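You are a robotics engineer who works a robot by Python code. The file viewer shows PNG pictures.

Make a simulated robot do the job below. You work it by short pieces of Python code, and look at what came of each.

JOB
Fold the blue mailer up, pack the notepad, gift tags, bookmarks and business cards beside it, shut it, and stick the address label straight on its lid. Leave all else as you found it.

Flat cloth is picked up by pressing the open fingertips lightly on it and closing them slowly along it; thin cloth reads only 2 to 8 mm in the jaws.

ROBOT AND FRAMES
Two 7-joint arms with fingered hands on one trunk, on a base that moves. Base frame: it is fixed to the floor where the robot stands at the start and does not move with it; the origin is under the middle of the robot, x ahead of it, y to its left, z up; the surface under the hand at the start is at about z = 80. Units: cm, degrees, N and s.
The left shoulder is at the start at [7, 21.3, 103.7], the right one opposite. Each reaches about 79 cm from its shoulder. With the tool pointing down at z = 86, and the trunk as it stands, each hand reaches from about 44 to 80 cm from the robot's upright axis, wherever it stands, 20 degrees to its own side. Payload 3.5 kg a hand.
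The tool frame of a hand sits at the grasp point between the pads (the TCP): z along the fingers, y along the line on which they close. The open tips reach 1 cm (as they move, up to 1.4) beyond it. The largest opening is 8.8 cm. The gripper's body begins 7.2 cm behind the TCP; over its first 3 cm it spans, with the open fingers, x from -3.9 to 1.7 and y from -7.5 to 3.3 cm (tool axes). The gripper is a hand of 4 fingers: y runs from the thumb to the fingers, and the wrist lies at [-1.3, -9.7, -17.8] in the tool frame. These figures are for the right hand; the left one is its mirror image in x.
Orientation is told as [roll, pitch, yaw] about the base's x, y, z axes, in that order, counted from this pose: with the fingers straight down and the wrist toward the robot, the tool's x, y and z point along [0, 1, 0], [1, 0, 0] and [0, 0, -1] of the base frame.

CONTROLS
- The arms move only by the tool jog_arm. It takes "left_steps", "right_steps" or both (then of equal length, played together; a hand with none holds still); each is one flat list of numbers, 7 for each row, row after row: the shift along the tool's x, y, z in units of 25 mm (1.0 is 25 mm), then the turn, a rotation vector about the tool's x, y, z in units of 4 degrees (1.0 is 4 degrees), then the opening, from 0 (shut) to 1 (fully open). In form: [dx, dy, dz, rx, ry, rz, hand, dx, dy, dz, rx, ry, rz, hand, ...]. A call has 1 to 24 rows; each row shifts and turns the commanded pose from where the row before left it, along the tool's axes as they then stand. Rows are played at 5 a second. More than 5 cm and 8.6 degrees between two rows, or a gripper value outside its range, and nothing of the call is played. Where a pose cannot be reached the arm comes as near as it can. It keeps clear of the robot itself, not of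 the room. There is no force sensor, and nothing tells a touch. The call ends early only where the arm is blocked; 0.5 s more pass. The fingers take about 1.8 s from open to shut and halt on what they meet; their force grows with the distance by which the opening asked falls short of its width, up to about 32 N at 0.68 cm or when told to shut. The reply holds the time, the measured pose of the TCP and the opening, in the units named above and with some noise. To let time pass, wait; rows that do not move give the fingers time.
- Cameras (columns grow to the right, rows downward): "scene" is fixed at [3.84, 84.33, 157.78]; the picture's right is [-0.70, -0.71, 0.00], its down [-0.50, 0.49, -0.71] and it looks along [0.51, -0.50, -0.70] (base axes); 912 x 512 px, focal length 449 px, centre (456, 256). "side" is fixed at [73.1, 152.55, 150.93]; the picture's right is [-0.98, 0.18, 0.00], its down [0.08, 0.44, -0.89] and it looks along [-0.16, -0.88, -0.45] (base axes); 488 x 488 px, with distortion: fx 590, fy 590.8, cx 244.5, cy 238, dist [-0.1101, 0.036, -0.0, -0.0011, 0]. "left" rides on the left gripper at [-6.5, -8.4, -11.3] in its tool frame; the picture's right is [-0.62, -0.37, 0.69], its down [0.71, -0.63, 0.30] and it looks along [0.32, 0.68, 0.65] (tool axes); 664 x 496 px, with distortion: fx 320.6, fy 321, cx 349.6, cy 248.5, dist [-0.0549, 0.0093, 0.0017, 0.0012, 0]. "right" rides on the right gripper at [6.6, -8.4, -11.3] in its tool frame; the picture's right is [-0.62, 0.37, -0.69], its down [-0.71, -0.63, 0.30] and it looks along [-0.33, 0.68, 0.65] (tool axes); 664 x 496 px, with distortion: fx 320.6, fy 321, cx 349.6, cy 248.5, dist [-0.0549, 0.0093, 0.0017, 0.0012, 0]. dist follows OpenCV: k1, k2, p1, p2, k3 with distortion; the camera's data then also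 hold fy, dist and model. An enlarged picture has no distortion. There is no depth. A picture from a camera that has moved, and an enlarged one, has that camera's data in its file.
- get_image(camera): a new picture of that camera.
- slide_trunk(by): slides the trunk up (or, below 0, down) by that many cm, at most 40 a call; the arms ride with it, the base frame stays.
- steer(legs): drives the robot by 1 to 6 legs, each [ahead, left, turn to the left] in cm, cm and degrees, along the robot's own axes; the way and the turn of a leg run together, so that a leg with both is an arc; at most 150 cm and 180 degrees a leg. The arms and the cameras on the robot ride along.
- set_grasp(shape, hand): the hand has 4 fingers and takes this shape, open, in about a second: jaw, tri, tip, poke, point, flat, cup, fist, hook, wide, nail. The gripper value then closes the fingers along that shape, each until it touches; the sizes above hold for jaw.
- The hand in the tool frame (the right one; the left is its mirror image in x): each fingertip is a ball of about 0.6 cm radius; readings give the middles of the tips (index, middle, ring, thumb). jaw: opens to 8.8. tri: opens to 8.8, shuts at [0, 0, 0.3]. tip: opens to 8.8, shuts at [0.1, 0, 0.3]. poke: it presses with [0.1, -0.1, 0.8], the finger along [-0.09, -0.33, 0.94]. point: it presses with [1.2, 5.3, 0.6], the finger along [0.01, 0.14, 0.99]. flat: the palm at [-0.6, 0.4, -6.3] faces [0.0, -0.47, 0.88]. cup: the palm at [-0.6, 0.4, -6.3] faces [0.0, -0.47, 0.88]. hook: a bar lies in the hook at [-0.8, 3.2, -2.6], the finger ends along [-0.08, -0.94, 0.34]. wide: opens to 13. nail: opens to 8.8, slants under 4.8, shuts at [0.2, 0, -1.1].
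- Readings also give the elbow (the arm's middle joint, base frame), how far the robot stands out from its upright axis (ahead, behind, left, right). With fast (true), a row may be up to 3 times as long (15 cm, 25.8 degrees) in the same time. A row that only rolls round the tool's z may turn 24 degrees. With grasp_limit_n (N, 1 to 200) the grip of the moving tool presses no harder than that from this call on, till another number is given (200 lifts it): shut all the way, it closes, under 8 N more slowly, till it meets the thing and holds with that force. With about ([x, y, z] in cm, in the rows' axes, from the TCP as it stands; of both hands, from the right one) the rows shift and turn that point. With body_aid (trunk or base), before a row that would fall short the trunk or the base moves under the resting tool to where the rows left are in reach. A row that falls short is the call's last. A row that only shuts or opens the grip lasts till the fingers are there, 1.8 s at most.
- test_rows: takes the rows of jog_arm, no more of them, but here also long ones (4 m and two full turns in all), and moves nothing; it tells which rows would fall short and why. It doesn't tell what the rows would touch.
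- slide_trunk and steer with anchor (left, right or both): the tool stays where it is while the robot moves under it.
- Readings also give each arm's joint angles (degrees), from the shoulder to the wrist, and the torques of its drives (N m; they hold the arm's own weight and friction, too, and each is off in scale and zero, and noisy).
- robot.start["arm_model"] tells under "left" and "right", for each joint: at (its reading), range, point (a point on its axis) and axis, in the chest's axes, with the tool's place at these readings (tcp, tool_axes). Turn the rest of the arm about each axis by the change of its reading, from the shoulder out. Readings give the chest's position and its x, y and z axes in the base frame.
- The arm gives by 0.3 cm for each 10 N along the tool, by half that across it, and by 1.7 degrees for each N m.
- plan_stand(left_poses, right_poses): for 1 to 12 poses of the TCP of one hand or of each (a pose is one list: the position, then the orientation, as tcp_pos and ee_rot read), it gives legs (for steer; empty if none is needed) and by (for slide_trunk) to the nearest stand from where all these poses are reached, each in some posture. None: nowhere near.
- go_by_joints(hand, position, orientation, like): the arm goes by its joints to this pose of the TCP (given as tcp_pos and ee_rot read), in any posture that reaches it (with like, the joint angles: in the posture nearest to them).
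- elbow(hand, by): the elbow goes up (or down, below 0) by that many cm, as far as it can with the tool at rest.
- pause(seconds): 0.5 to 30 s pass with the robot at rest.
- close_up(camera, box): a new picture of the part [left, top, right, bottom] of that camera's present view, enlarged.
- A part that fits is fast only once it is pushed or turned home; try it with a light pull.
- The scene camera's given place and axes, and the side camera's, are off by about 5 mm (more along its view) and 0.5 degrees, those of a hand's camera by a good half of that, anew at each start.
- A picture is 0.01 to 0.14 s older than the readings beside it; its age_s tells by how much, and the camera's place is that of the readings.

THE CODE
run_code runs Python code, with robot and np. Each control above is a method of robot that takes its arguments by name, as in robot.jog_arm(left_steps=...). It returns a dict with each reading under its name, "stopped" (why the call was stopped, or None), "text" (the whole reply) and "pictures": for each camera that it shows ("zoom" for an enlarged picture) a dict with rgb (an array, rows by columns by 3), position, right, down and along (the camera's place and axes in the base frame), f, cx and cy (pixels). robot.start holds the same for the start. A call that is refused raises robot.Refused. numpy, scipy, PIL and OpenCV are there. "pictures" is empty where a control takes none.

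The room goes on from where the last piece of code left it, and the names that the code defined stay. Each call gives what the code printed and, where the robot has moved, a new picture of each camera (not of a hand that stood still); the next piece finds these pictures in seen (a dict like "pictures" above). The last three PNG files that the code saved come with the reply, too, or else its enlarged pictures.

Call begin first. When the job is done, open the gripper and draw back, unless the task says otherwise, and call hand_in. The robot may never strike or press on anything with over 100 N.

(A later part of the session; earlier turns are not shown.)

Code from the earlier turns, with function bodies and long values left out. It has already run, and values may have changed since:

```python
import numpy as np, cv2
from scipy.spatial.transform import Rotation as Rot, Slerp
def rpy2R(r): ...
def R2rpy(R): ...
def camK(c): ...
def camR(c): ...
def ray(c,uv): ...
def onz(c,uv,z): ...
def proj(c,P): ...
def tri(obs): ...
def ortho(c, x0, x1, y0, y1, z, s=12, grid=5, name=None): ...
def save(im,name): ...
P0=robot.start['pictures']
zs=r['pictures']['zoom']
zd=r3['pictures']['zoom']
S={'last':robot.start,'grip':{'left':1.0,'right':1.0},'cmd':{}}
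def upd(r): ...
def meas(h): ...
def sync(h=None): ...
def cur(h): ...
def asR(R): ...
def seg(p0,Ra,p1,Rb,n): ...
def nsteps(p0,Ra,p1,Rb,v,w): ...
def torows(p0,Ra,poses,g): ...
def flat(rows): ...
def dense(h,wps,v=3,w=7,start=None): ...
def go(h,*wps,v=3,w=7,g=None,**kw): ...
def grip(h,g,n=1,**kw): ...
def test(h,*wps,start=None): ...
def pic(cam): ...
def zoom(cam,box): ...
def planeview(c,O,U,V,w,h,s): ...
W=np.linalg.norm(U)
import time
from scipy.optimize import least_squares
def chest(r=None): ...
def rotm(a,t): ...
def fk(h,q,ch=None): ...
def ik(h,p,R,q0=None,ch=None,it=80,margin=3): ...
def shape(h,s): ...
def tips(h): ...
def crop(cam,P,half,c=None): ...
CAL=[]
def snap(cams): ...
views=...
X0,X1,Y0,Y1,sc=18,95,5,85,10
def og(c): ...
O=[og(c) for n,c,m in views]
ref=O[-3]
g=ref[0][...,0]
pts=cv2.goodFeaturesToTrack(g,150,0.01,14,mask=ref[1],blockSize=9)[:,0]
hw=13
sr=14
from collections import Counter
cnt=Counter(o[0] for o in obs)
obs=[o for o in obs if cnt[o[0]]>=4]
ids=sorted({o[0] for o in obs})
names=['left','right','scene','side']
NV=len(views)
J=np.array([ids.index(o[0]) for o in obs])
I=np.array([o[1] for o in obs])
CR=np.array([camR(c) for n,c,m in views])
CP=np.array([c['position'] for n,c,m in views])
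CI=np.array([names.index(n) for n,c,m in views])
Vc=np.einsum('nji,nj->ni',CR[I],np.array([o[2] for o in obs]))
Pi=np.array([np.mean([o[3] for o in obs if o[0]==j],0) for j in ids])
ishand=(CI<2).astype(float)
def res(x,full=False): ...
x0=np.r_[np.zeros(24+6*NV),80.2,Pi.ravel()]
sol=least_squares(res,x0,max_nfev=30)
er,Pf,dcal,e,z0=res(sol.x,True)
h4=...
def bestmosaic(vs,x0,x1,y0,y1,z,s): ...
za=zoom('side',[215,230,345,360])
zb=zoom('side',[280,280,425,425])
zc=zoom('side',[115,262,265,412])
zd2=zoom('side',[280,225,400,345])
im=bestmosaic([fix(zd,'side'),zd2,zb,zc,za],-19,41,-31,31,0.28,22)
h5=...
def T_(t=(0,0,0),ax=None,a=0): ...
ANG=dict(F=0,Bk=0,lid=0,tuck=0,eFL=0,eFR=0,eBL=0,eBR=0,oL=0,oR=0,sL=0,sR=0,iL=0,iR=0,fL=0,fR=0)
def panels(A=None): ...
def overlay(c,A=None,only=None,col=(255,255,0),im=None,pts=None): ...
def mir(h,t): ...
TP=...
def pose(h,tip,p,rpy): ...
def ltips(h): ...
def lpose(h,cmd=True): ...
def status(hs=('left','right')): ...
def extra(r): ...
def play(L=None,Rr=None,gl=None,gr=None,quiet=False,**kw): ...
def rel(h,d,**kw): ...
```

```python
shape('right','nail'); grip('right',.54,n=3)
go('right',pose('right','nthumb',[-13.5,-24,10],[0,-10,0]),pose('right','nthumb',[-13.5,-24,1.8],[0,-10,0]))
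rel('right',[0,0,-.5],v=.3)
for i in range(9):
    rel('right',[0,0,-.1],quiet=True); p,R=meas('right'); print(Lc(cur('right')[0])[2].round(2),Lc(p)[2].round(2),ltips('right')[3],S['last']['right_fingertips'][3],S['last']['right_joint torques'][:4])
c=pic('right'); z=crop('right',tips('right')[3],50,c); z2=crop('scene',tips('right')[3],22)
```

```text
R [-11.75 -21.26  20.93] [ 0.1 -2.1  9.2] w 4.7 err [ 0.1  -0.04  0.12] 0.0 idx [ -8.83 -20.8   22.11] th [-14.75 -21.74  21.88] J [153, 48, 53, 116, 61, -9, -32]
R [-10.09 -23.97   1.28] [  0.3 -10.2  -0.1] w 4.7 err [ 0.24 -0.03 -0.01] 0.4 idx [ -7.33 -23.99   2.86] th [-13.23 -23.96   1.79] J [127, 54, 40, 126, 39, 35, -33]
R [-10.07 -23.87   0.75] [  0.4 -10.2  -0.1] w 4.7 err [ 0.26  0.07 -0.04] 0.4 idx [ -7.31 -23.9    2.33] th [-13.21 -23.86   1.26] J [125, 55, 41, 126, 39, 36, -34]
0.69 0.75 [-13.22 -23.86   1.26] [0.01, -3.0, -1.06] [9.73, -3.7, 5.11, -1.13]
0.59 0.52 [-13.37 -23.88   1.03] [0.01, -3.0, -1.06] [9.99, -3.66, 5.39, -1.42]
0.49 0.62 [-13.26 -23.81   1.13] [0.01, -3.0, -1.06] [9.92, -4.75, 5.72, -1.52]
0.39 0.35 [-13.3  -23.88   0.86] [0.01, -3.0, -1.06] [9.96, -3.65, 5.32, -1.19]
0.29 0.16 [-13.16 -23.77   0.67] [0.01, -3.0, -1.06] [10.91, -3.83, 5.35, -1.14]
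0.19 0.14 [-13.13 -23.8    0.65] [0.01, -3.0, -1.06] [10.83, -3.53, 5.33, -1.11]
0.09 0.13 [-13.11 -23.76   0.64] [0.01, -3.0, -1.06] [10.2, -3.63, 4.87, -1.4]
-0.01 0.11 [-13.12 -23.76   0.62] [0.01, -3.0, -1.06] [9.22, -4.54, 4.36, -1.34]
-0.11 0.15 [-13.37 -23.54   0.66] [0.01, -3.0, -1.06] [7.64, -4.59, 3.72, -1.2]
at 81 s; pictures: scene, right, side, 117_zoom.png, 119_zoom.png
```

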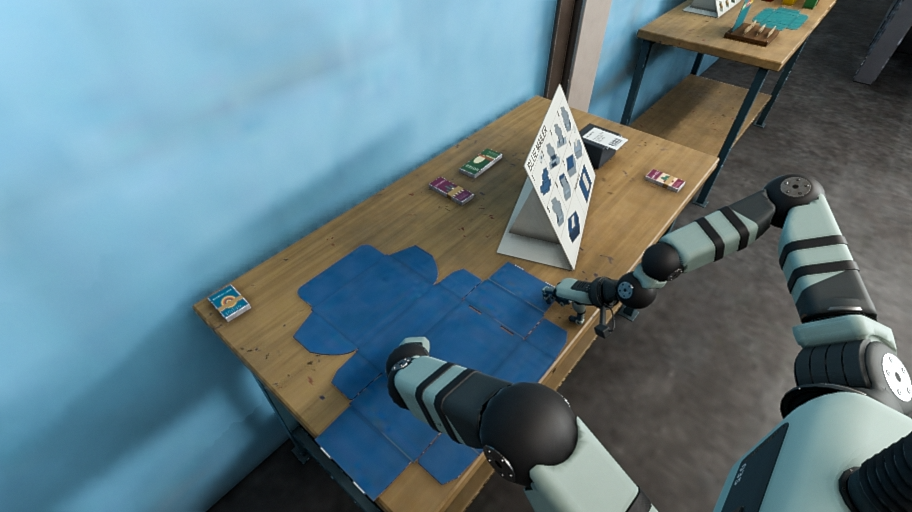

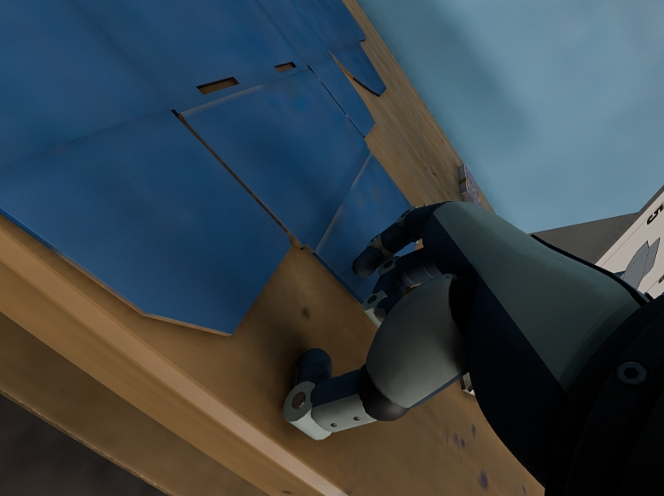

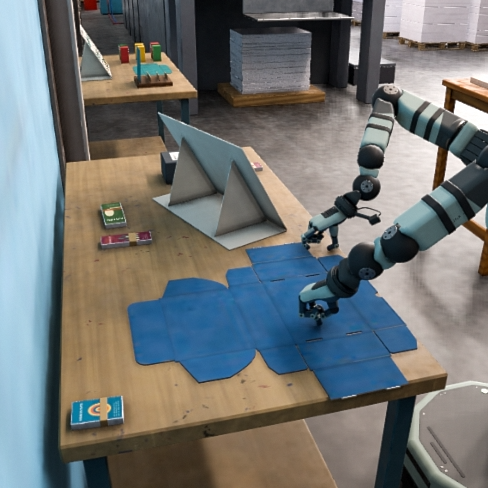

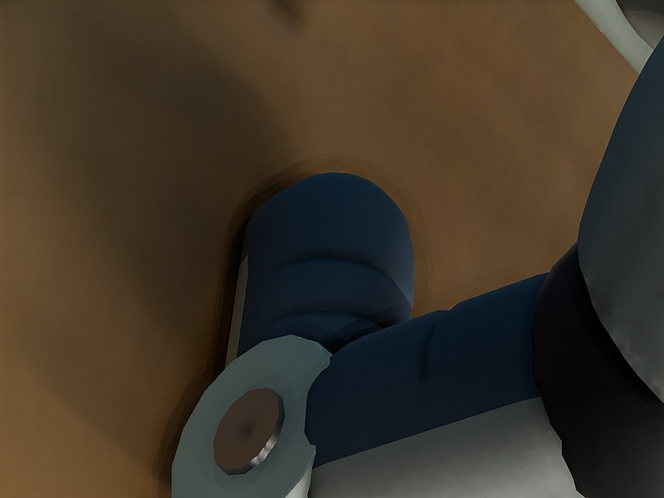

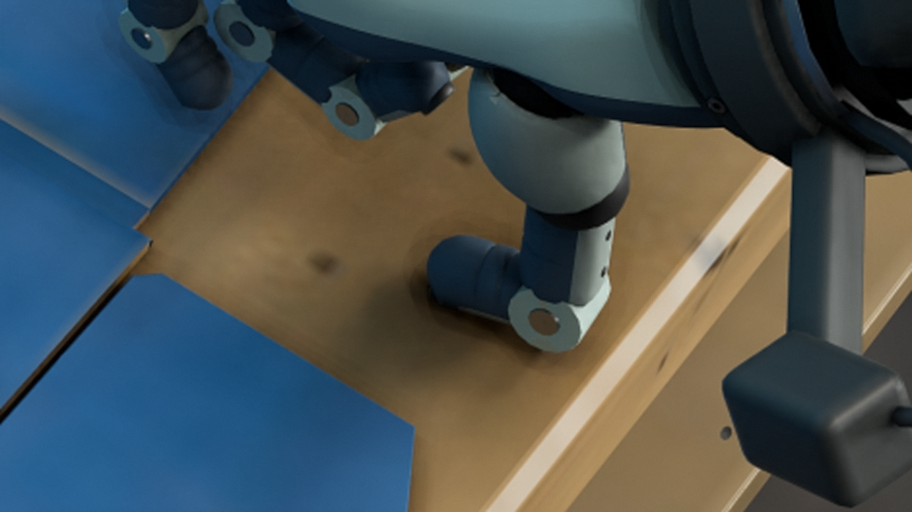

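```python
rel('right',[0,0,.5],quiet=True)
go('right',pose('right','nthumb',[-9.3,-24,.9],[0,-10,0]),pose('right','nthumb',[-9.3,-24,.5],[0,-10,0]),v=1.5)
for i in range(6):
    rel('right',[.3,0,0],quiet=True); print(ltips('right')[3],S['last']['right_fingertips'][3],(meas('right')[0]-cur('right')[0])@BR_())
z=crop('right',tips('right')[3],70); z2=crop('scene',tips('right')[3],25)
```

```text
R [ -5.97 -23.67   0.1 ] [  0.3 -10.3   0. ] w 4.76 err [0.16 0.27 0.11] 0.4 idx [ -3.21 -23.68   1.69] th [ -9.15 -23.7    0.67] J [121, 49, 42, 116, 34, 32, -36]
[ -8.99 -23.72   0.65] [-0.07, -3.14, -1.12] [0.14 0.29 0.11]
[ -8.63 -23.61   0.73] [0.09, -3.04, -1.14] [0.09 0.25 0.16]
[ -8.26 -23.69   0.75] [-0.06, -3.08, -1.16] [0.21 0.31 0.16]
[ -8.11 -23.73   0.75] [-0.06, -3.08, -1.16] [0.06 0.28 0.15]
[ -7.65 -23.56   0.63] [0.05, -3.04, -1.09] [0.16 0.34 0.09]
[ -7.27 -23.6    0.67] [0.05, -3.04, -1.09] [0.25 0.29 0.14]
at 86 s; pictures: scene, right, side, 130_zoom.png, 132_zoom.png
```

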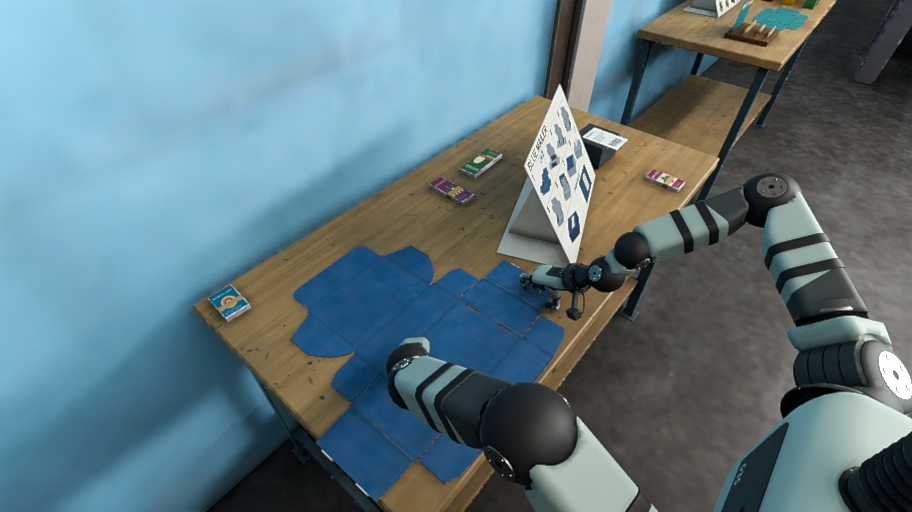

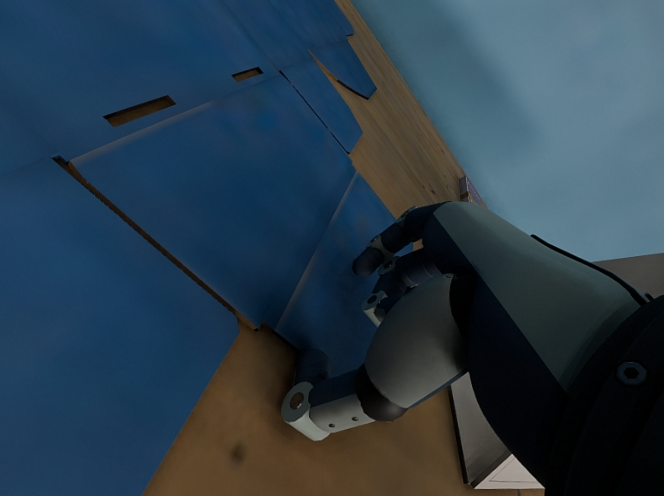

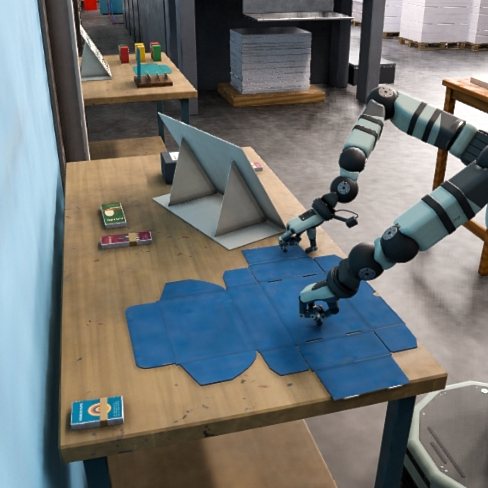

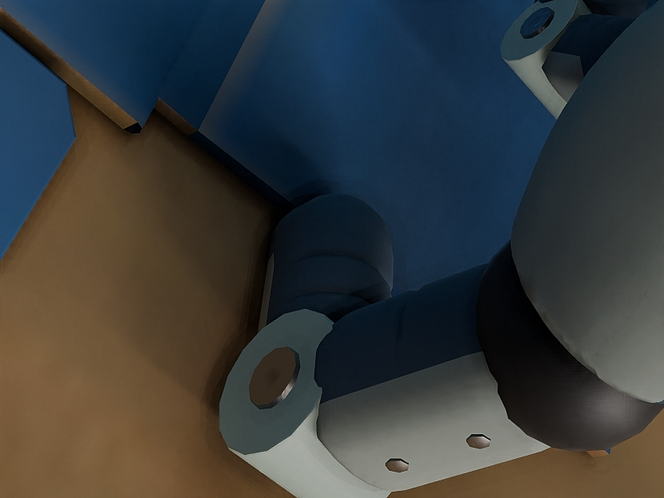

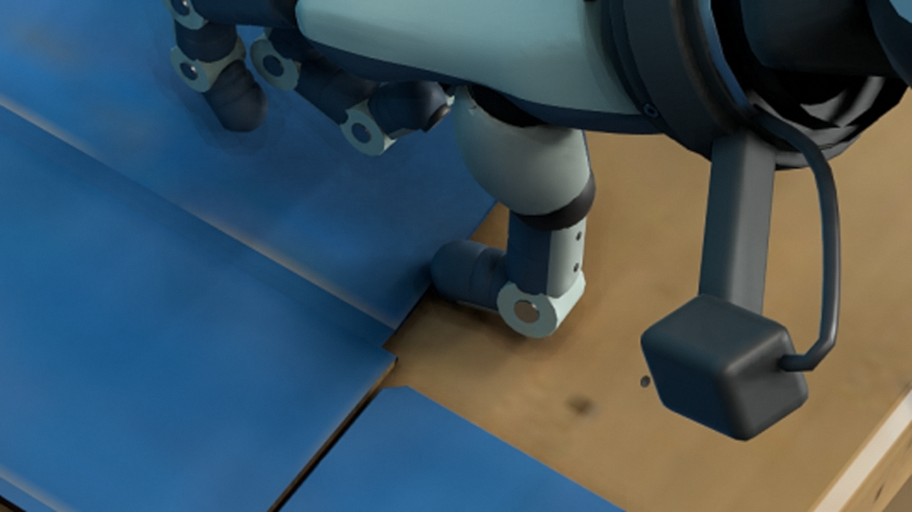

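```python
rel('right',[-1.5,0,0],quiet=True); rel('right',[0,0,2],quiet=True)
go('right',pose('right','tcp',[-5,-12,14],[0,0,-8]))
t=tips('right'); print(Lc(t))
tiles=[]
for cam,half in (('side',20),):
    c=pic(cam)
    for P in (t[0],t[3]):
        z=crop(cam,P,12,c); im=z['rgb'].copy(); u,v=proj(z,P)[0]; cv2.circle(im,(int(u),int(v)),int(.6*z['f']/((P-z['position'])@z['along'])),(255,255,0),1); tiles.append(im)
z=crop('right',t[0],25); im=z['rgb'].copy(); im=np.clip(im.astype(float)*2.2,0,255).astype(np.uint8);u,v=proj(z,t[0])[0]; cv2.circle(im,(int(u),int(v)),int(.6*z['f']/((t[0]-z['position'])@z['along'])),(255,255,0),1)
tiles.append(im[:488])
save(np.hstack(tiles),'nail.png')
```

```text
R [ -4.82 -11.78  13.98] [ 0.3  0.  -8. ] w 4.79 err [ 0.18  0.22 -0.02] 0.3 idx [ -1.85 -12.22  15.05] th [ -7.83 -11.31  15.07] J [134, 21, 58, 100, 64, 0, -7]
[[ -1.85 -12.22  15.05]
 [ -5.12 -12.43  17.86]
 [ -5.72 -13.81  18.6 ]
 [ -7.83 -11.31  15.07]]
at 89 s; pictures: scene, right, side, nail.png
```

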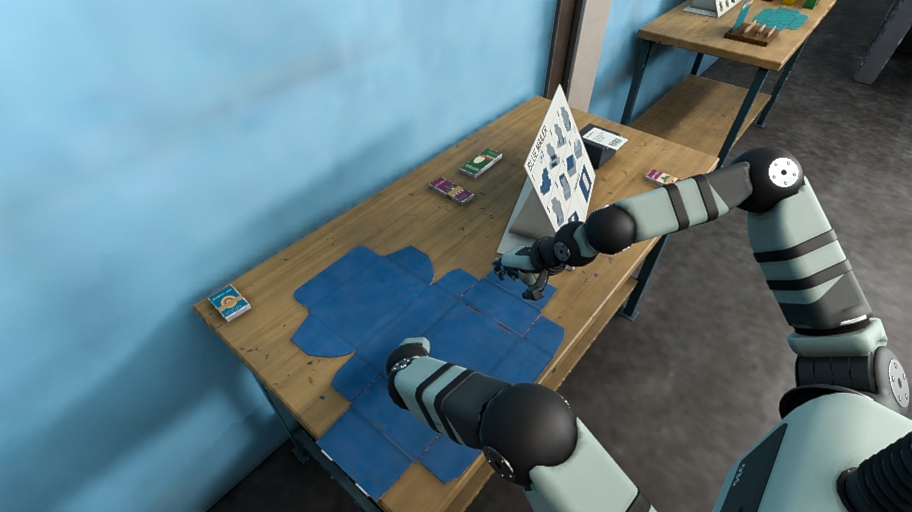

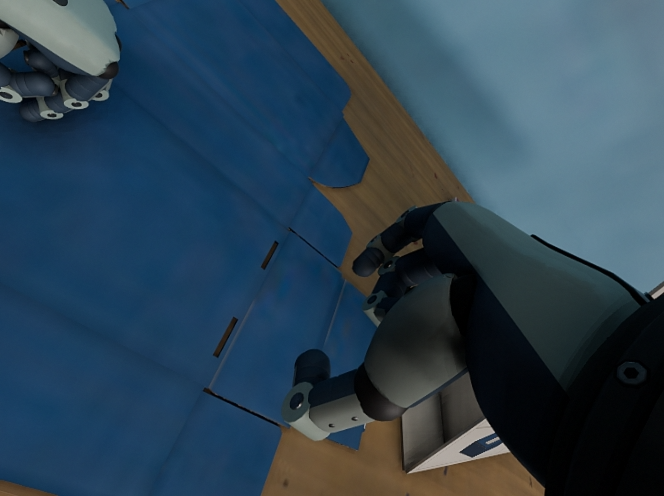

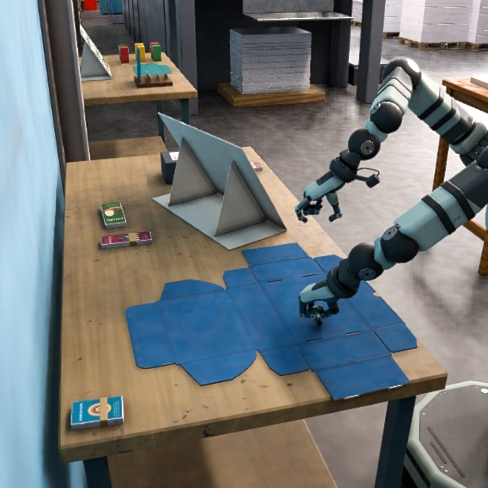

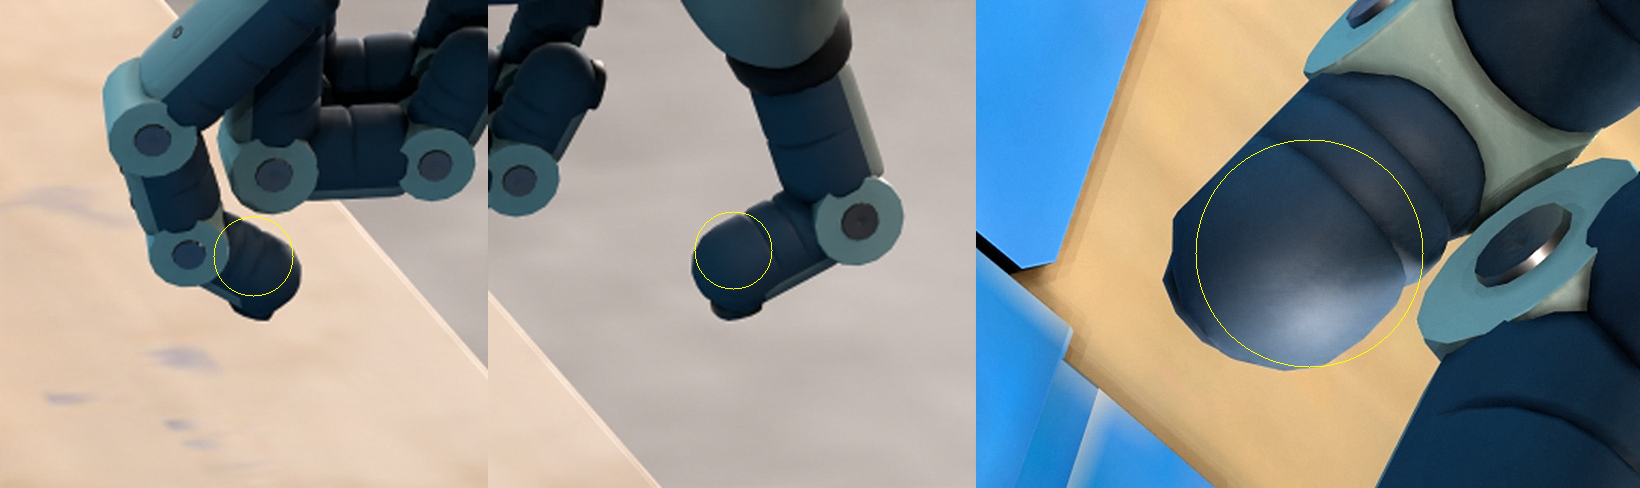

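```python
h6=r'''
from scipy.optimize import minimize
TB={'o':np.array([40.02,49.,80.]),'yaw':4.75}
def masks(c):
    f=cv2.GaussianBlur(c['rgb'].astype(np.float32),(0,0),.6)+1; r,g,b=f[...,0],f[...,1],f[...,2]
    blue=(g/b<.74)&(r/b<.52)&(b>28); bg=((r>b*.93)&(r>30))|((g/b>.78)&(g/b<.92)&(r/b>.4)&(r/b<.66)&(b>120))
    return blue,bg
def sil(c,A,th=.15):
    im=np.zeros(c['rgb'].shape[:2],np.uint8); Rc=camR(c)
    for n,(M,p) in panels(A).items():
        if n.startswith('slot'): continue
        for s in (-1,1):
            q=Lc(c['position'])*0+p+M[:3,2]*(th*s)+[0,0,.05]
            q=W(q); d=(q-c['position'])@Rc
            if (d[:,2]<1).any(): continue
            uv=d[:,:2]/d[:,2:]*c['f']+[c['cx'],c['cy']]
            cv2.fillPoly(im,[(np.clip(uv,-5e4,5e4)*16).astype(np.int32)],255,cv2.LINE_AA,4)
    return im
def undist(c):
    if c.get('dist') is None: return c
    K,d=camK(c); K2=K.copy(); K2[1,1]=K[0,0]; c=dict(c); c['rgb']=cv2.undistort(c['rgb'],K,d,None,K2); c.pop('dist'); c.pop('fy',None); return c
def fit(cs,keys=(),pose=True,step=6,rounds=2):
    cs=[undist(c) for c in cs]; ws=[]
    for c in cs:
        bl,bg=masks(c); near=cv2.dilate(sil(c,None),np.ones((81,81)))>0
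        ws.append((bg.astype(np.float32)-(bl&near))/255)
    o0=B['o'].copy(); y0=B['yaw']; a0=np.array([ANG[k] for k in keys],float); n=3 if pose else 0
    def setx(x):
        if pose: B['o']=o0+[x[0],x[1],0]; B['yaw']=y0+x[2]*2
        for k,a,d in zip(keys,a0,x[n:]): ANG[k]=a+d*step
    def cost(x):
        setx(x); return sum(float((sil(c,None)*w).sum()) for c,w in zip(cs,ws))
    x=np.zeros(n+len(keys)); f=cost(x)
    for s in (2,1,.5,.25,.1,.04):
        for it in range(12):
            imp=False
            for i in range(len(x)):
                for sg in (1,-1):
                    y=x.copy(); y[i]+=sg*s; fy=cost(y)
                    if fy<f-1e-6: x,f,imp=y,fy,True; break
            if not imp: break
    setx(x)
    for k in keys: ANG[k]=round(float(ANG[k]),1)
    Rt=Rot.from_euler('z',TB['yaw'],degrees=True).as_matrix()
    print('B',B['o'],round(B['yaw'],2),'table frame',((B['o']-TB['o'])@Rt)[:2],{k:ANG[k] for k in keys})
def frame(cam,pts=None,pad=12):
    c=pic(cam); P=np.vstack([W(p) for n,(M,p) in panels().items()]) if pts is None else W(pts)
    uv=proj(c,P); H,Wd=c['rgb'].shape[:2]; lo=np.maximum(uv.min(0)-pad,0); hi=np.minimum(uv.max(0)+pad,[Wd,H])
    return zoom(cam,[lo[0],lo[1],hi[0],hi[1]])
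def hcat(ims):
    H=max(i.shape[0] for i in ims); return np.hstack([np.pad(i,((0,H-i.shape[0]),(0,0),(0,0))) for i in ims])
def look(keys=(),pose=True,cams=('scene','side'),ov=True,pts=None,dofit=True,name='look.png'):
    cs=[frame(c,pts) for c in cams]
    if dofit: fit(cs,keys,pose)
    save(hcat([overlay(c) if ov else c['rgb'] for c in cs]),name); return cs
'''
open('h6.py','w').write(h6); exec(h6)
rel('left',[-2.6,0,0],v=.6)
B['o']=W([-2.4,0,0]); B['yaw']+=2
t0=time.time(); cs=look(); print(time.time()-t0); status()
```

```text
L [-0.42  7.09  0.94] [  0.   -0.3 -45.2] w 0.01 err [-0.06  0.02  0.25] 0.3 idx [-0.87  7.12  0.91] th [-0.95  6.98  4.39] J [126, -5, 1, 84, -25, -9, -28]
B [40.24 48.76 80.  ] 6.35 table frame [ 0.2  -0.25] {}
5.637193441390991
L [-0.42  7.36  0.94] [  0.   -0.3 -46.7] w 0.01 err [-0.06  0.02  0.25] 0.3 idx [-0.86  7.41  0.91] th [-0.95  7.27  4.39] J [126, -5, 1, 84, -25, -9, -28]
R [ -5.37 -11.38  13.94] [ 0.1  0.  -9.7] w 4.79 err [ 0.15  0.21 -0.06] 0.2 idx [ -2.41 -11.9   15.01] th [ -8.36 -10.82  15.03] J [134, 21, 58, 100, 64, 0, -6]
at 91 s; pictures: scene, left, side, look.png
```

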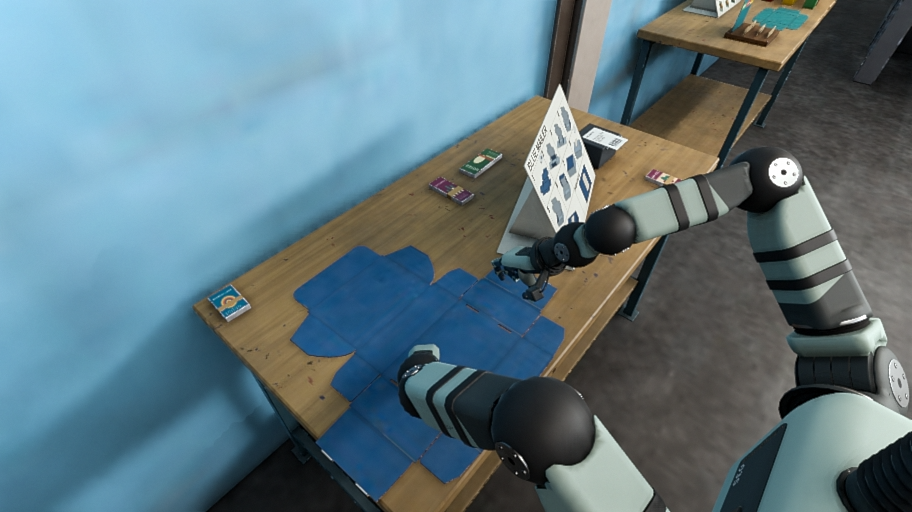

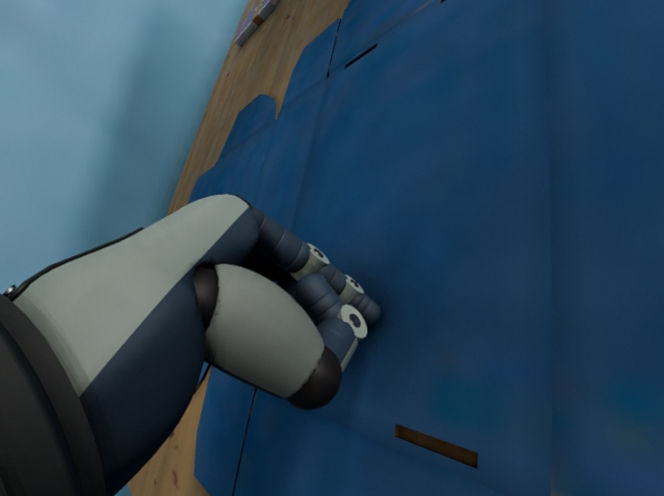

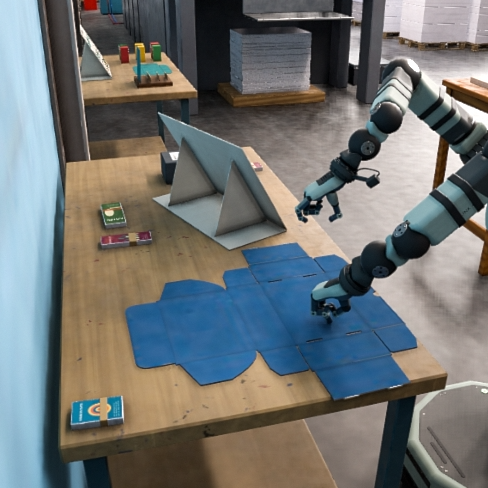

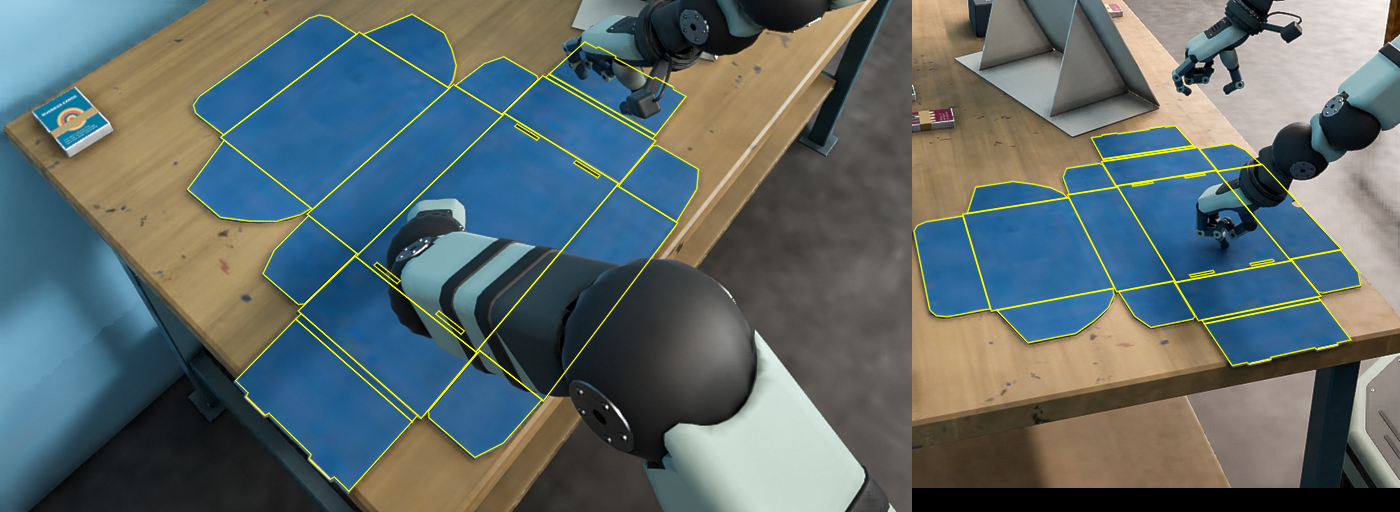

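```python
rel('left',[0,0,4],quiet=True); shape('left','jaw')
go('left',pose('left','tcp',[1,4,3],[0,-1,-50]),pose('left','tcp',[1,4,1.5],[0,-1,-50]))
rel('left',[0,0,-.8],v=.3); print(ltips('left'),S['last']['left_joint torques'])
rel('left',[-2.8,0,0],v=.6); print(ltips('left'),S['last']['left_joint torques'])
B['o']=W([-1.5,0,0]); cs=look()
```

```text
L [0.75 4.01 1.57] [ -0.3  -0.9 -50. ] w 8.71 err [-0.25  0.01  0.07] 0.3 idx [3.4  0.13 1.37] th [-2.48  7.81  1.38] J [123, -7, 4, 77, -25, -13, -27]
L [0.87 3.99 1.1 ] [  0.   -1.3 -50. ] w 8.69 err [-0.13 -0.01  0.4 ] 0.3 idx [3.53 0.12 0.93] th [-2.36  7.79  0.88] J [122, -7, 4, 77, -25, -12, -27]
[[ 3.53  0.12  0.93]
 [ 4.86  0.71  0.88]
 [ 5.92  1.66  1.22]
 [-2.36  7.79  0.88]] [12.81, 1.33, -0.13, -2.69, 0.02, -0.19, -0.05]
L [-1.72  3.94  1.07] [  0.1  -1.3 -50. ] w 8.1 err [ 0.08 -0.06  0.37] 0.3 idx [1.07 0.03 0.88] th [-5.02  7.76  0.95] J [127, -8, 4, 86, -25, -7, -28]
[[ 1.07  0.03  0.88]
 [ 2.25  0.61  0.96]
 [ 3.33  1.6   1.2 ]
 [-5.02  7.76  0.95]] [11.5, 1.14, 0.06, -2.07, -0.25, -0.73, 0.04]
B [40.21 48.85 80.  ] 6.35 table frame [ 0.17 -0.17] {}
at 97 s; pictures: scene, left, side, look.png
```

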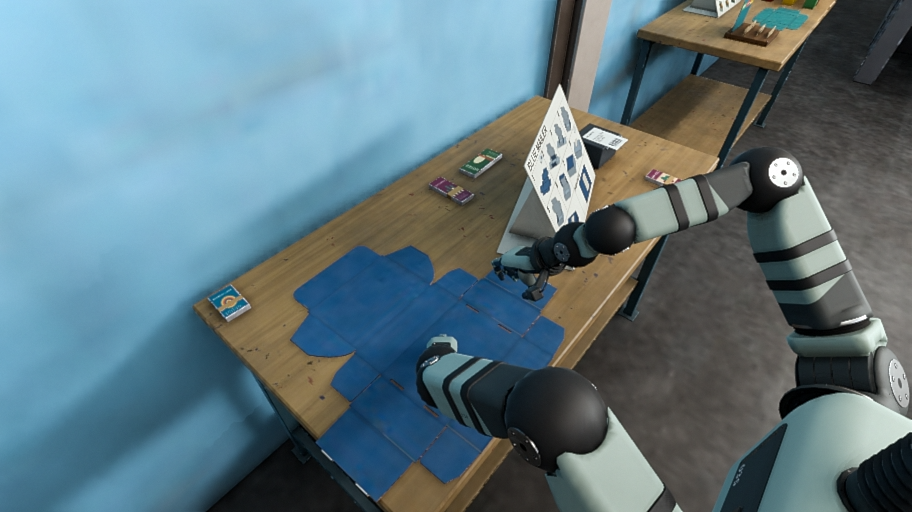

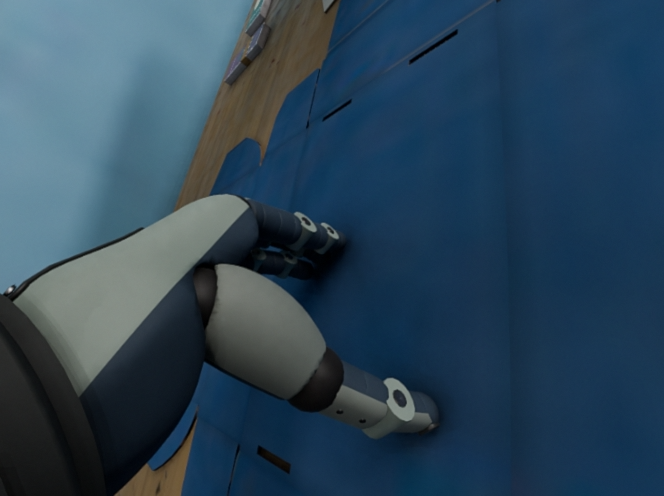

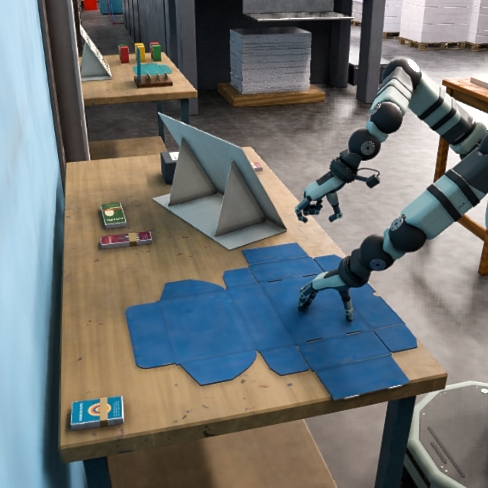

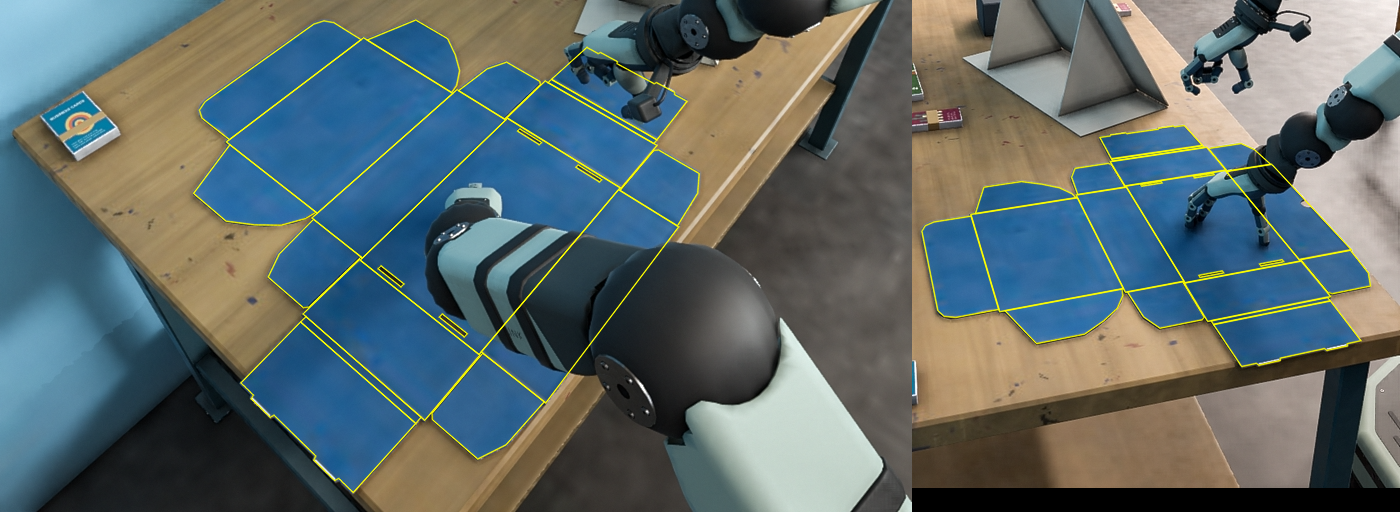

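```python
rel('left',[0,0,4],quiet=True); shape('left','wide'); print(S['last']['left_fingertips'])
go('left',pose('left','tcp',[1,2,2],[0,-1,-55]),pose('left','tcp',[1,2,.6],[0,-1,-55])); print(ltips('left'),S['last']['left_joint torques'])
for i in range(8):
    rel('left',[0,0,-.2],quiet=True); e=(meas('left')[0]-cur('left')[0])[2]; print(round(e,2),ltips('left')[:,2],S['last']['left_joint torques'][:6])
    if ltips('left')[:,2].min()<.97 and e>.15: break
for i in range(4):
    rel('left',[-.7,0,0],v=.35); print(S['last']['left_joint torques'])
B['o']=W([-1.5,0,0]); cs=look()
```

```text
[[-0.51, 6.87, -1.04], [0.83, 6.87, -0.91], [2.26, 6.9, -1.11], [-0.02, -7.09, -1.16]]
L [0.85 1.96 0.52] [ -0.3  -0.8 -55. ] w 12.93 err [-0.15 -0.04 -0.08] 0.4 idx [ 4.49 -4.06  1.77] th [-3.27  7.82  1.75] J [120, -8, 4, 72, -26, -16, -29]
[[ 4.49 -4.06  1.77]
 [ 5.66 -3.35  1.74]
 [ 6.83 -2.5   2.03]
 [-3.27  7.82  1.75]] [16.43, 1.79, 0.53, -4.81, -0.32, 0.49, 0.0]
0.06 [1.71 1.68 1.97 1.69] [16.25, 2.59, 0.14, -5.38, -0.41, 0.39]
-0.07 [1.38 1.35 1.64 1.36] [15.98, 1.65, 0.18, -5.04, -0.37, 0.46]
0.0 [1.25 1.22 1.51 1.23] [16.18, 1.55, 0.19, -5.35, -0.31, 0.48]
0.02 [1.08 1.06 1.34 1.04] [16.44, 2.48, 0.0, -5.29, -0.38, 0.46]
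0.1 [0.94 0.91 1.19 0.94] [15.6, 1.29, 0.2, -5.06, -0.28, 0.25]
0.16 [0.81 0.85 1.07 0.8 ] [13.9, 2.17, -0.14, -3.66, -0.15, 0.21]
L [ 0.28  1.99 -0.49] [ -0.2  -0.7 -55. ] w 12.98 err [-0.02 -0.01  0.11] 0.4 idx [ 3.92 -4.03  0.75] th [-3.72  7.87  0.7 ] J [120, -8, 4, 74, -26, -14, -30]
[14.61, 1.33, 0.37, -3.75, -0.41, -0.11, 0.09]
L [-0.59  1.99 -0.39] [ -0.1  -0.9 -54.8] w 12.98 err [-0.19 -0.01  0.21] 0.3 idx [ 3.07 -4.02  0.87] th [-4.66  7.86  0.96] J [121, -9, 4, 77, -26, -12, -30]
[13.12, 1.74, 0.38, -3.05, -0.46, -0.09, 0.0]
L [-1.12  2.01 -0.23] [ -0.1  -0.9 -54.8] w 12.91 err [-0.02  0.01  0.37] 0.3 idx [ 2.54 -4.    1.03] th [-5.4   7.72  0.96] J [122, -9, 4, 79, -26, -11, -30]
[13.57, 1.83, 0.27, -2.83, -0.42, -0.11, 0.02]
L [-1.81  1.92 -0.3 ] [ -0.3  -1.  -54.8] w 12.86 err [-0.01 -0.08  0.3 ] 0.4 idx [ 1.86 -4.08  0.98] th [-5.66  7.89  0.82] J [123, -9, 4, 82, -26, -10, -30]
[13.23, 1.37, -0.12, -2.87, -0.42, -0.23, 0.02]
B [40.26 48.83 80.  ] 6.43 table frame [ 0.22 -0.19] {}
at 108 s; pictures: scene, left, side, look.png
```

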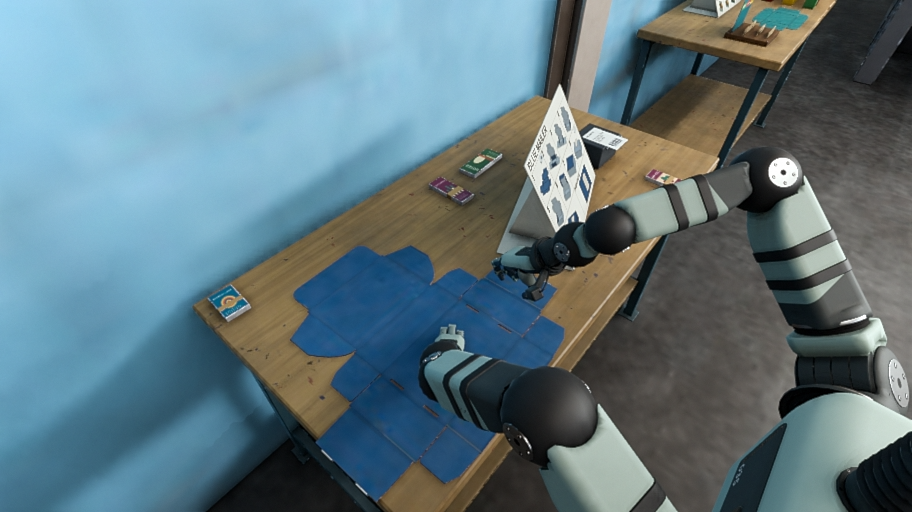

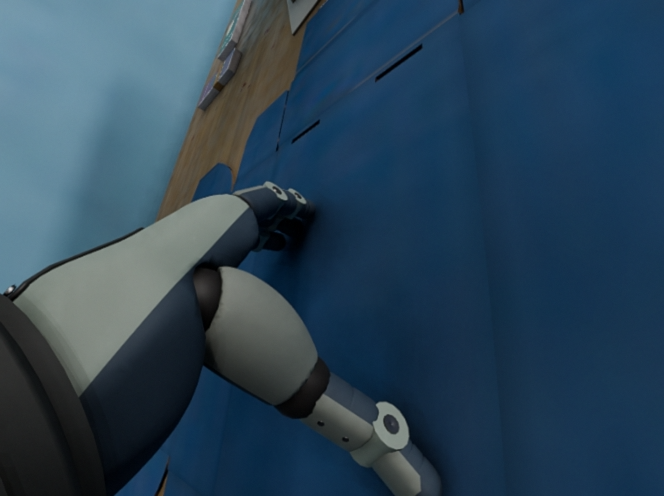

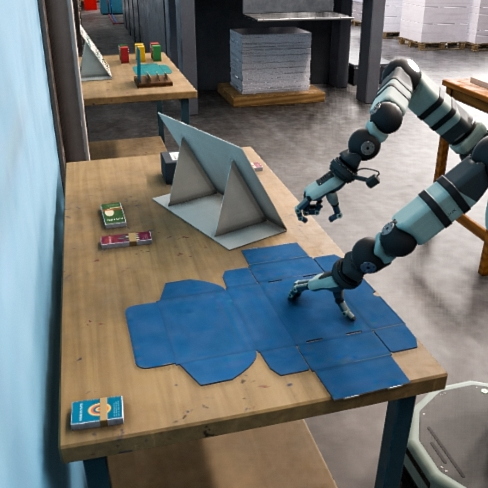

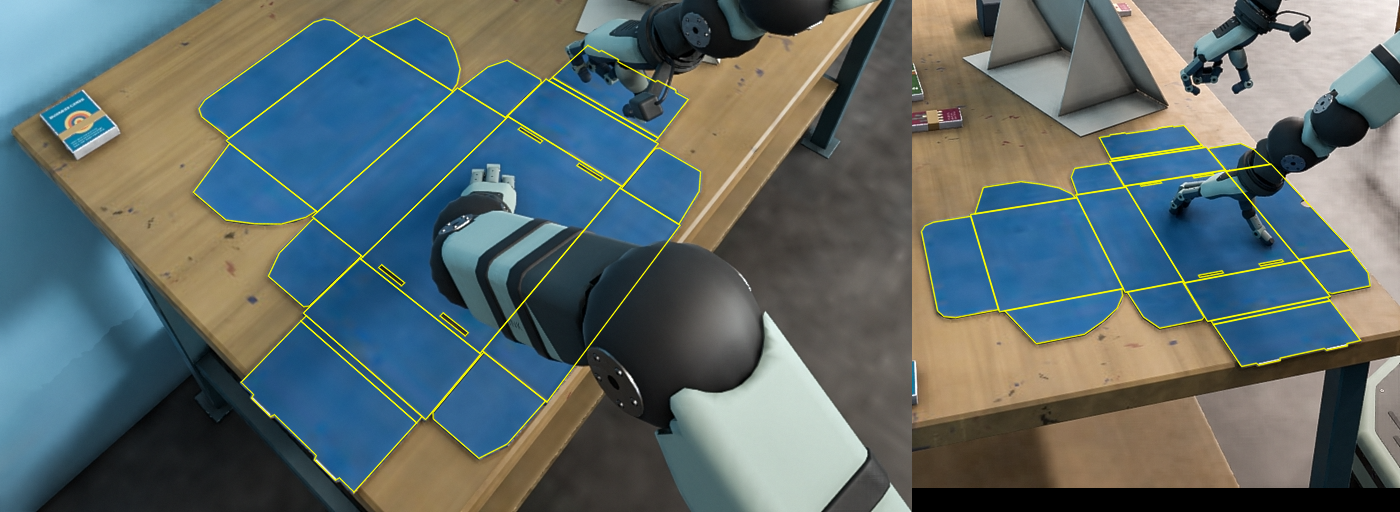

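```python
rel('left',[0,0,8],quiet=True); shape('left','poke'); shape('right','poke')
Bs=dict(B); B.update({k:np.copy(v) if k=='o' else v for k,v in TB.items()})
def go2(wl,wr,v=3,w=7,**kw):
    # synchronised waypoints
    L=[];Rr=[];a=cur('left');b=cur('right')
    for (pl,Rl),(pr,Rq) in zip(wl,wr):
        n=max(nsteps(*a,pl,Rl,v,w),nsteps(*b,pr,Rq,v,w)); L+=seg(*a,pl,Rl,n); Rr+=seg(*b,pr,Rq,n); a=(pl,Rl); b=(pr,Rq)
    return play(L=L,Rr=Rr,**kw)
def both(u,z,vl=24,vr=-23.5): return [pose('left','poke',[u,vl,z],[0,0,0])],[pose('right','poke',[u,vr,z],[0,0,-8])]
print(ik('left',*both(10.5,.6)[0][0]),ik('right',*both(10.5,.6)[1][0]))
go2(*both(0,10),quiet=True); go2(*both(10.5,5),quiet=True); go2(*both(10.5,1.5)); go2(*both(10.5,.55),v=.4)
go2(*both(5.6,.55),v=.7)
go2(*both(6.5,.8),quiet=True);go2(*both(6.5,5),quiet=True)
B['o']=W([-2.6,0,0]); cs=look()
```

```text
(array([113.9 ,   3.13,  -3.4 ,  58.46,  -3.91, -18.29,  -0.62]), 0.01) (array([105.38,  17.4 ,  44.68,  50.41,  39.36,  -8.58, -36.82]), 0.05)
L [10.53 24.11  1.51] [-0.1  0.1  0. ] w 0.0 err [-0.09 -0.1  -0.24] 0.2 idx [10.58 23.93  1.24] th [10.25 23.59  4.88] J [116, 3, -5, 61, -5, -18, 0]
R [ 10.88 -23.53   1.86] [ 0.1  0.  -8. ] w 0.01 err [0.29 0.19 0.11] 0.1 idx [ 10.83 -23.36   1.61] th [ 10.61 -22.99   5.4 ] J [107, 17, 44, 51, 40, -9, -36]
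L [10.53 24.05  0.93] [-0.2 -0.1  0. ] w 0.0 err [-0.09 -0.16  0.13] 0.2 idx [10.51 23.85  0.67] th [10.23 23.53  4.3 ] J [115, 3, -5, 60, -5, -17, 0]
R [ 10.87 -23.44   0.86] [ 0.1  0.  -8.2] w 0.01 err [0.28 0.28 0.06] 0.2 idx [ 10.82 -23.27   0.61] th [ 10.6  -22.89   4.4 ] J [106, 17, 44, 51, 39, -9, -36]
L [ 5.76 24.09  0.87] [-0.2 -0.1  0. ] w 0.0 err [ 0.04 -0.12  0.07] 0.2 idx [ 5.64 23.88  0.67] th [ 5.47 23.57  4.24] J [124, 2, -5, 79, -6, -7, -1]
R [  5.91 -23.57   0.87] [ 0.1  0.  -8.2] w 0.01 err [0.22 0.15 0.07] 0.2 idx [  5.86 -23.4    0.62] th [  5.64 -23.02   4.41] J [112, 27, 47, 73, 42, 3, -32]
B [37.53 48.78 80.  ] 5.07 table frame [-2.5  -0.01] {}
at 123 s; pictures: scene, right, left, side, look.png
```

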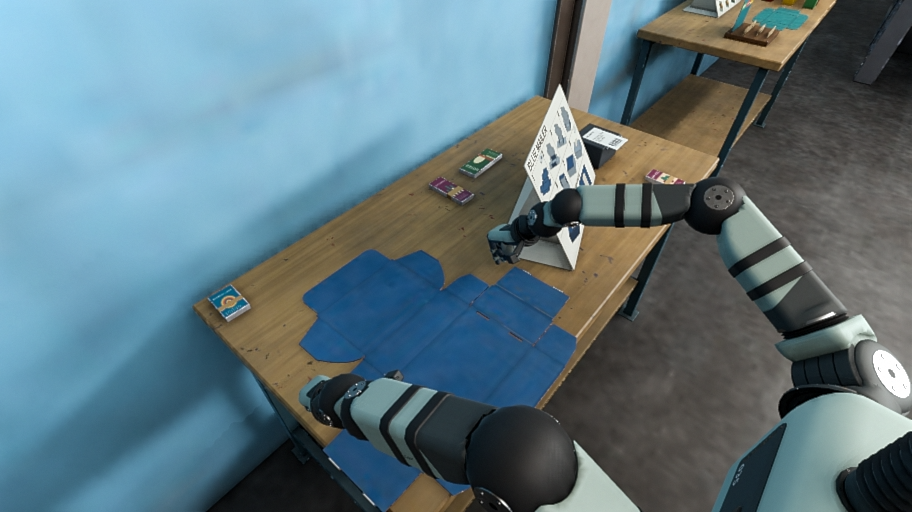

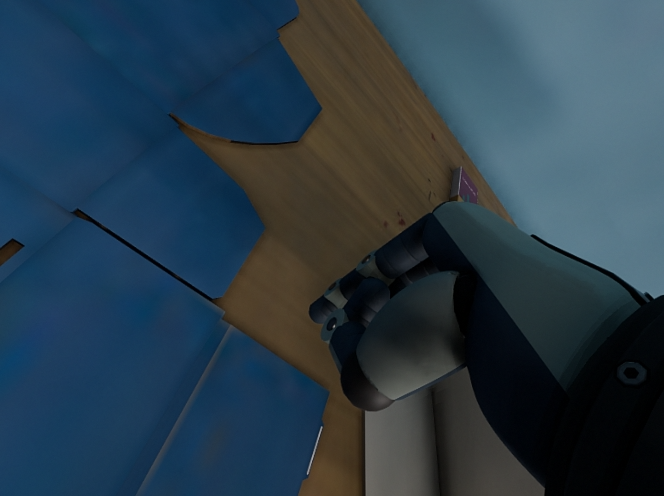

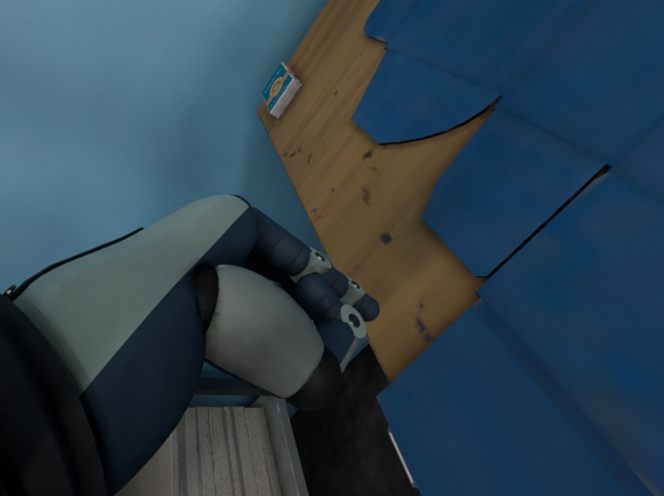

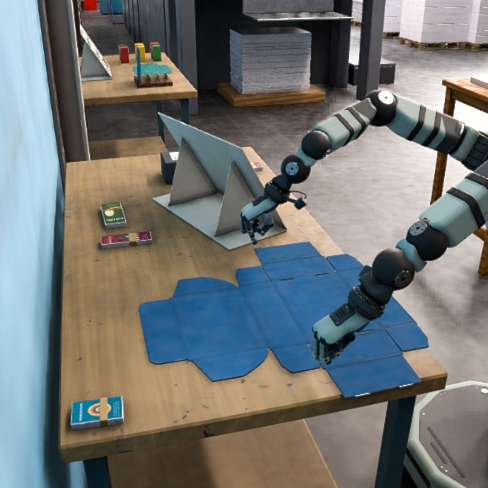

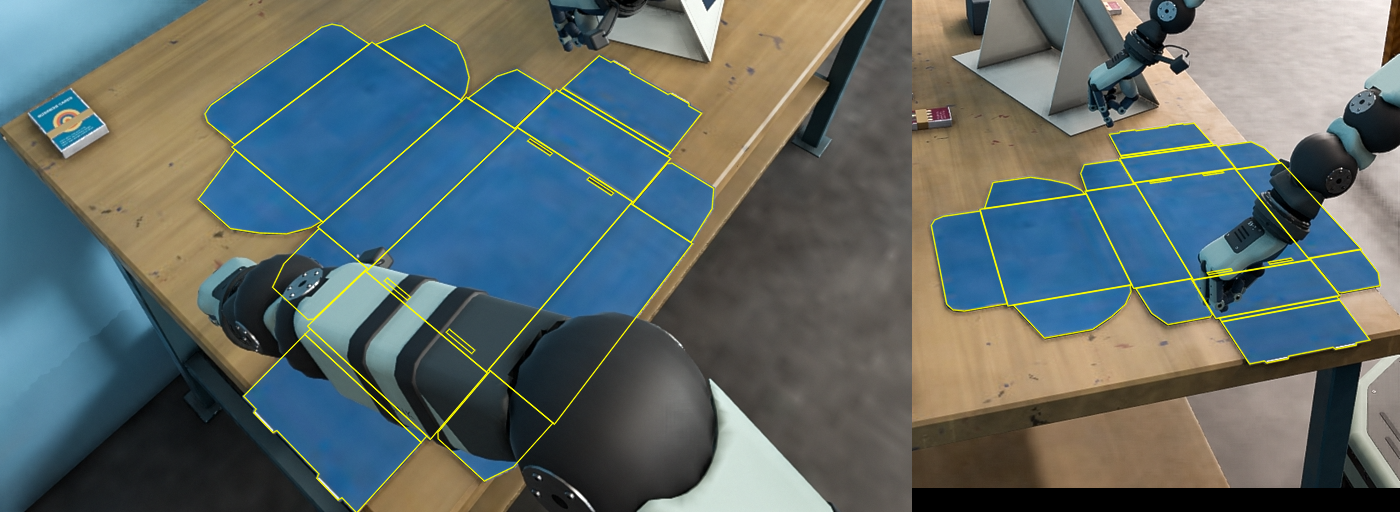

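```python
def ppt(n,q,A): 
    M=panels(A)[n][0]; return (M@np.r_[q,1])[:3]
rel('left',[0,0,5],quiet=True); shape('left','jaw')
go('left',pose('left','tcp',[3,5,8],[0,-1,-60]),pose('left','tcp',[3,5,1.6],[0,-1,-60]),quiet=True); rel('left',[0,0,-.9],v=.3)
go('right',pose('right','tcp',[-8,-14,9],[0,-5,0]),quiet=True); shape('right','nail'); grip('right',.54,n=3,quiet=True)
E=[0,-10,0]
print(ik('right',*pose('right','nthumb',[-17.5,-5,-1],E)))
go('right',pose('right','nthumb',[-18,-5,5],E),pose('right','nthumb',[-18,-5,-1.0],E),quiet=True)
go('right',pose('right','nthumb',[-15.3,-5,-1.0],E),v=1)
z=crop('right',tips('right')[3],90)
```

```text
L [2.73 4.86 1.02] [  0.2  -1.4 -60.3] w 8.1 err [-0.27 -0.14  0.32] 0.5 idx [4.69 0.46 0.81] th [0.27 9.3  0.78] J [120, -4, 2, 74, -33, -18, -36]
(array([119.11,   1.13,  52.28, 129.61,  70.47,  38.02,  37.18]), 0.0)
R [-11.95  -4.59  -0.88] [  0.4 -11.7  -0.2] w 4.73 err [0.18 0.35 0.63] 1.7 idx [-9.29 -4.65  0.8 ] th [-15.25  -4.58  -0.53] J [122, 0, 49, 126, 64, 37, 32]
at 138 s; pictures: scene, right, left, side, 202_zoom.png
```

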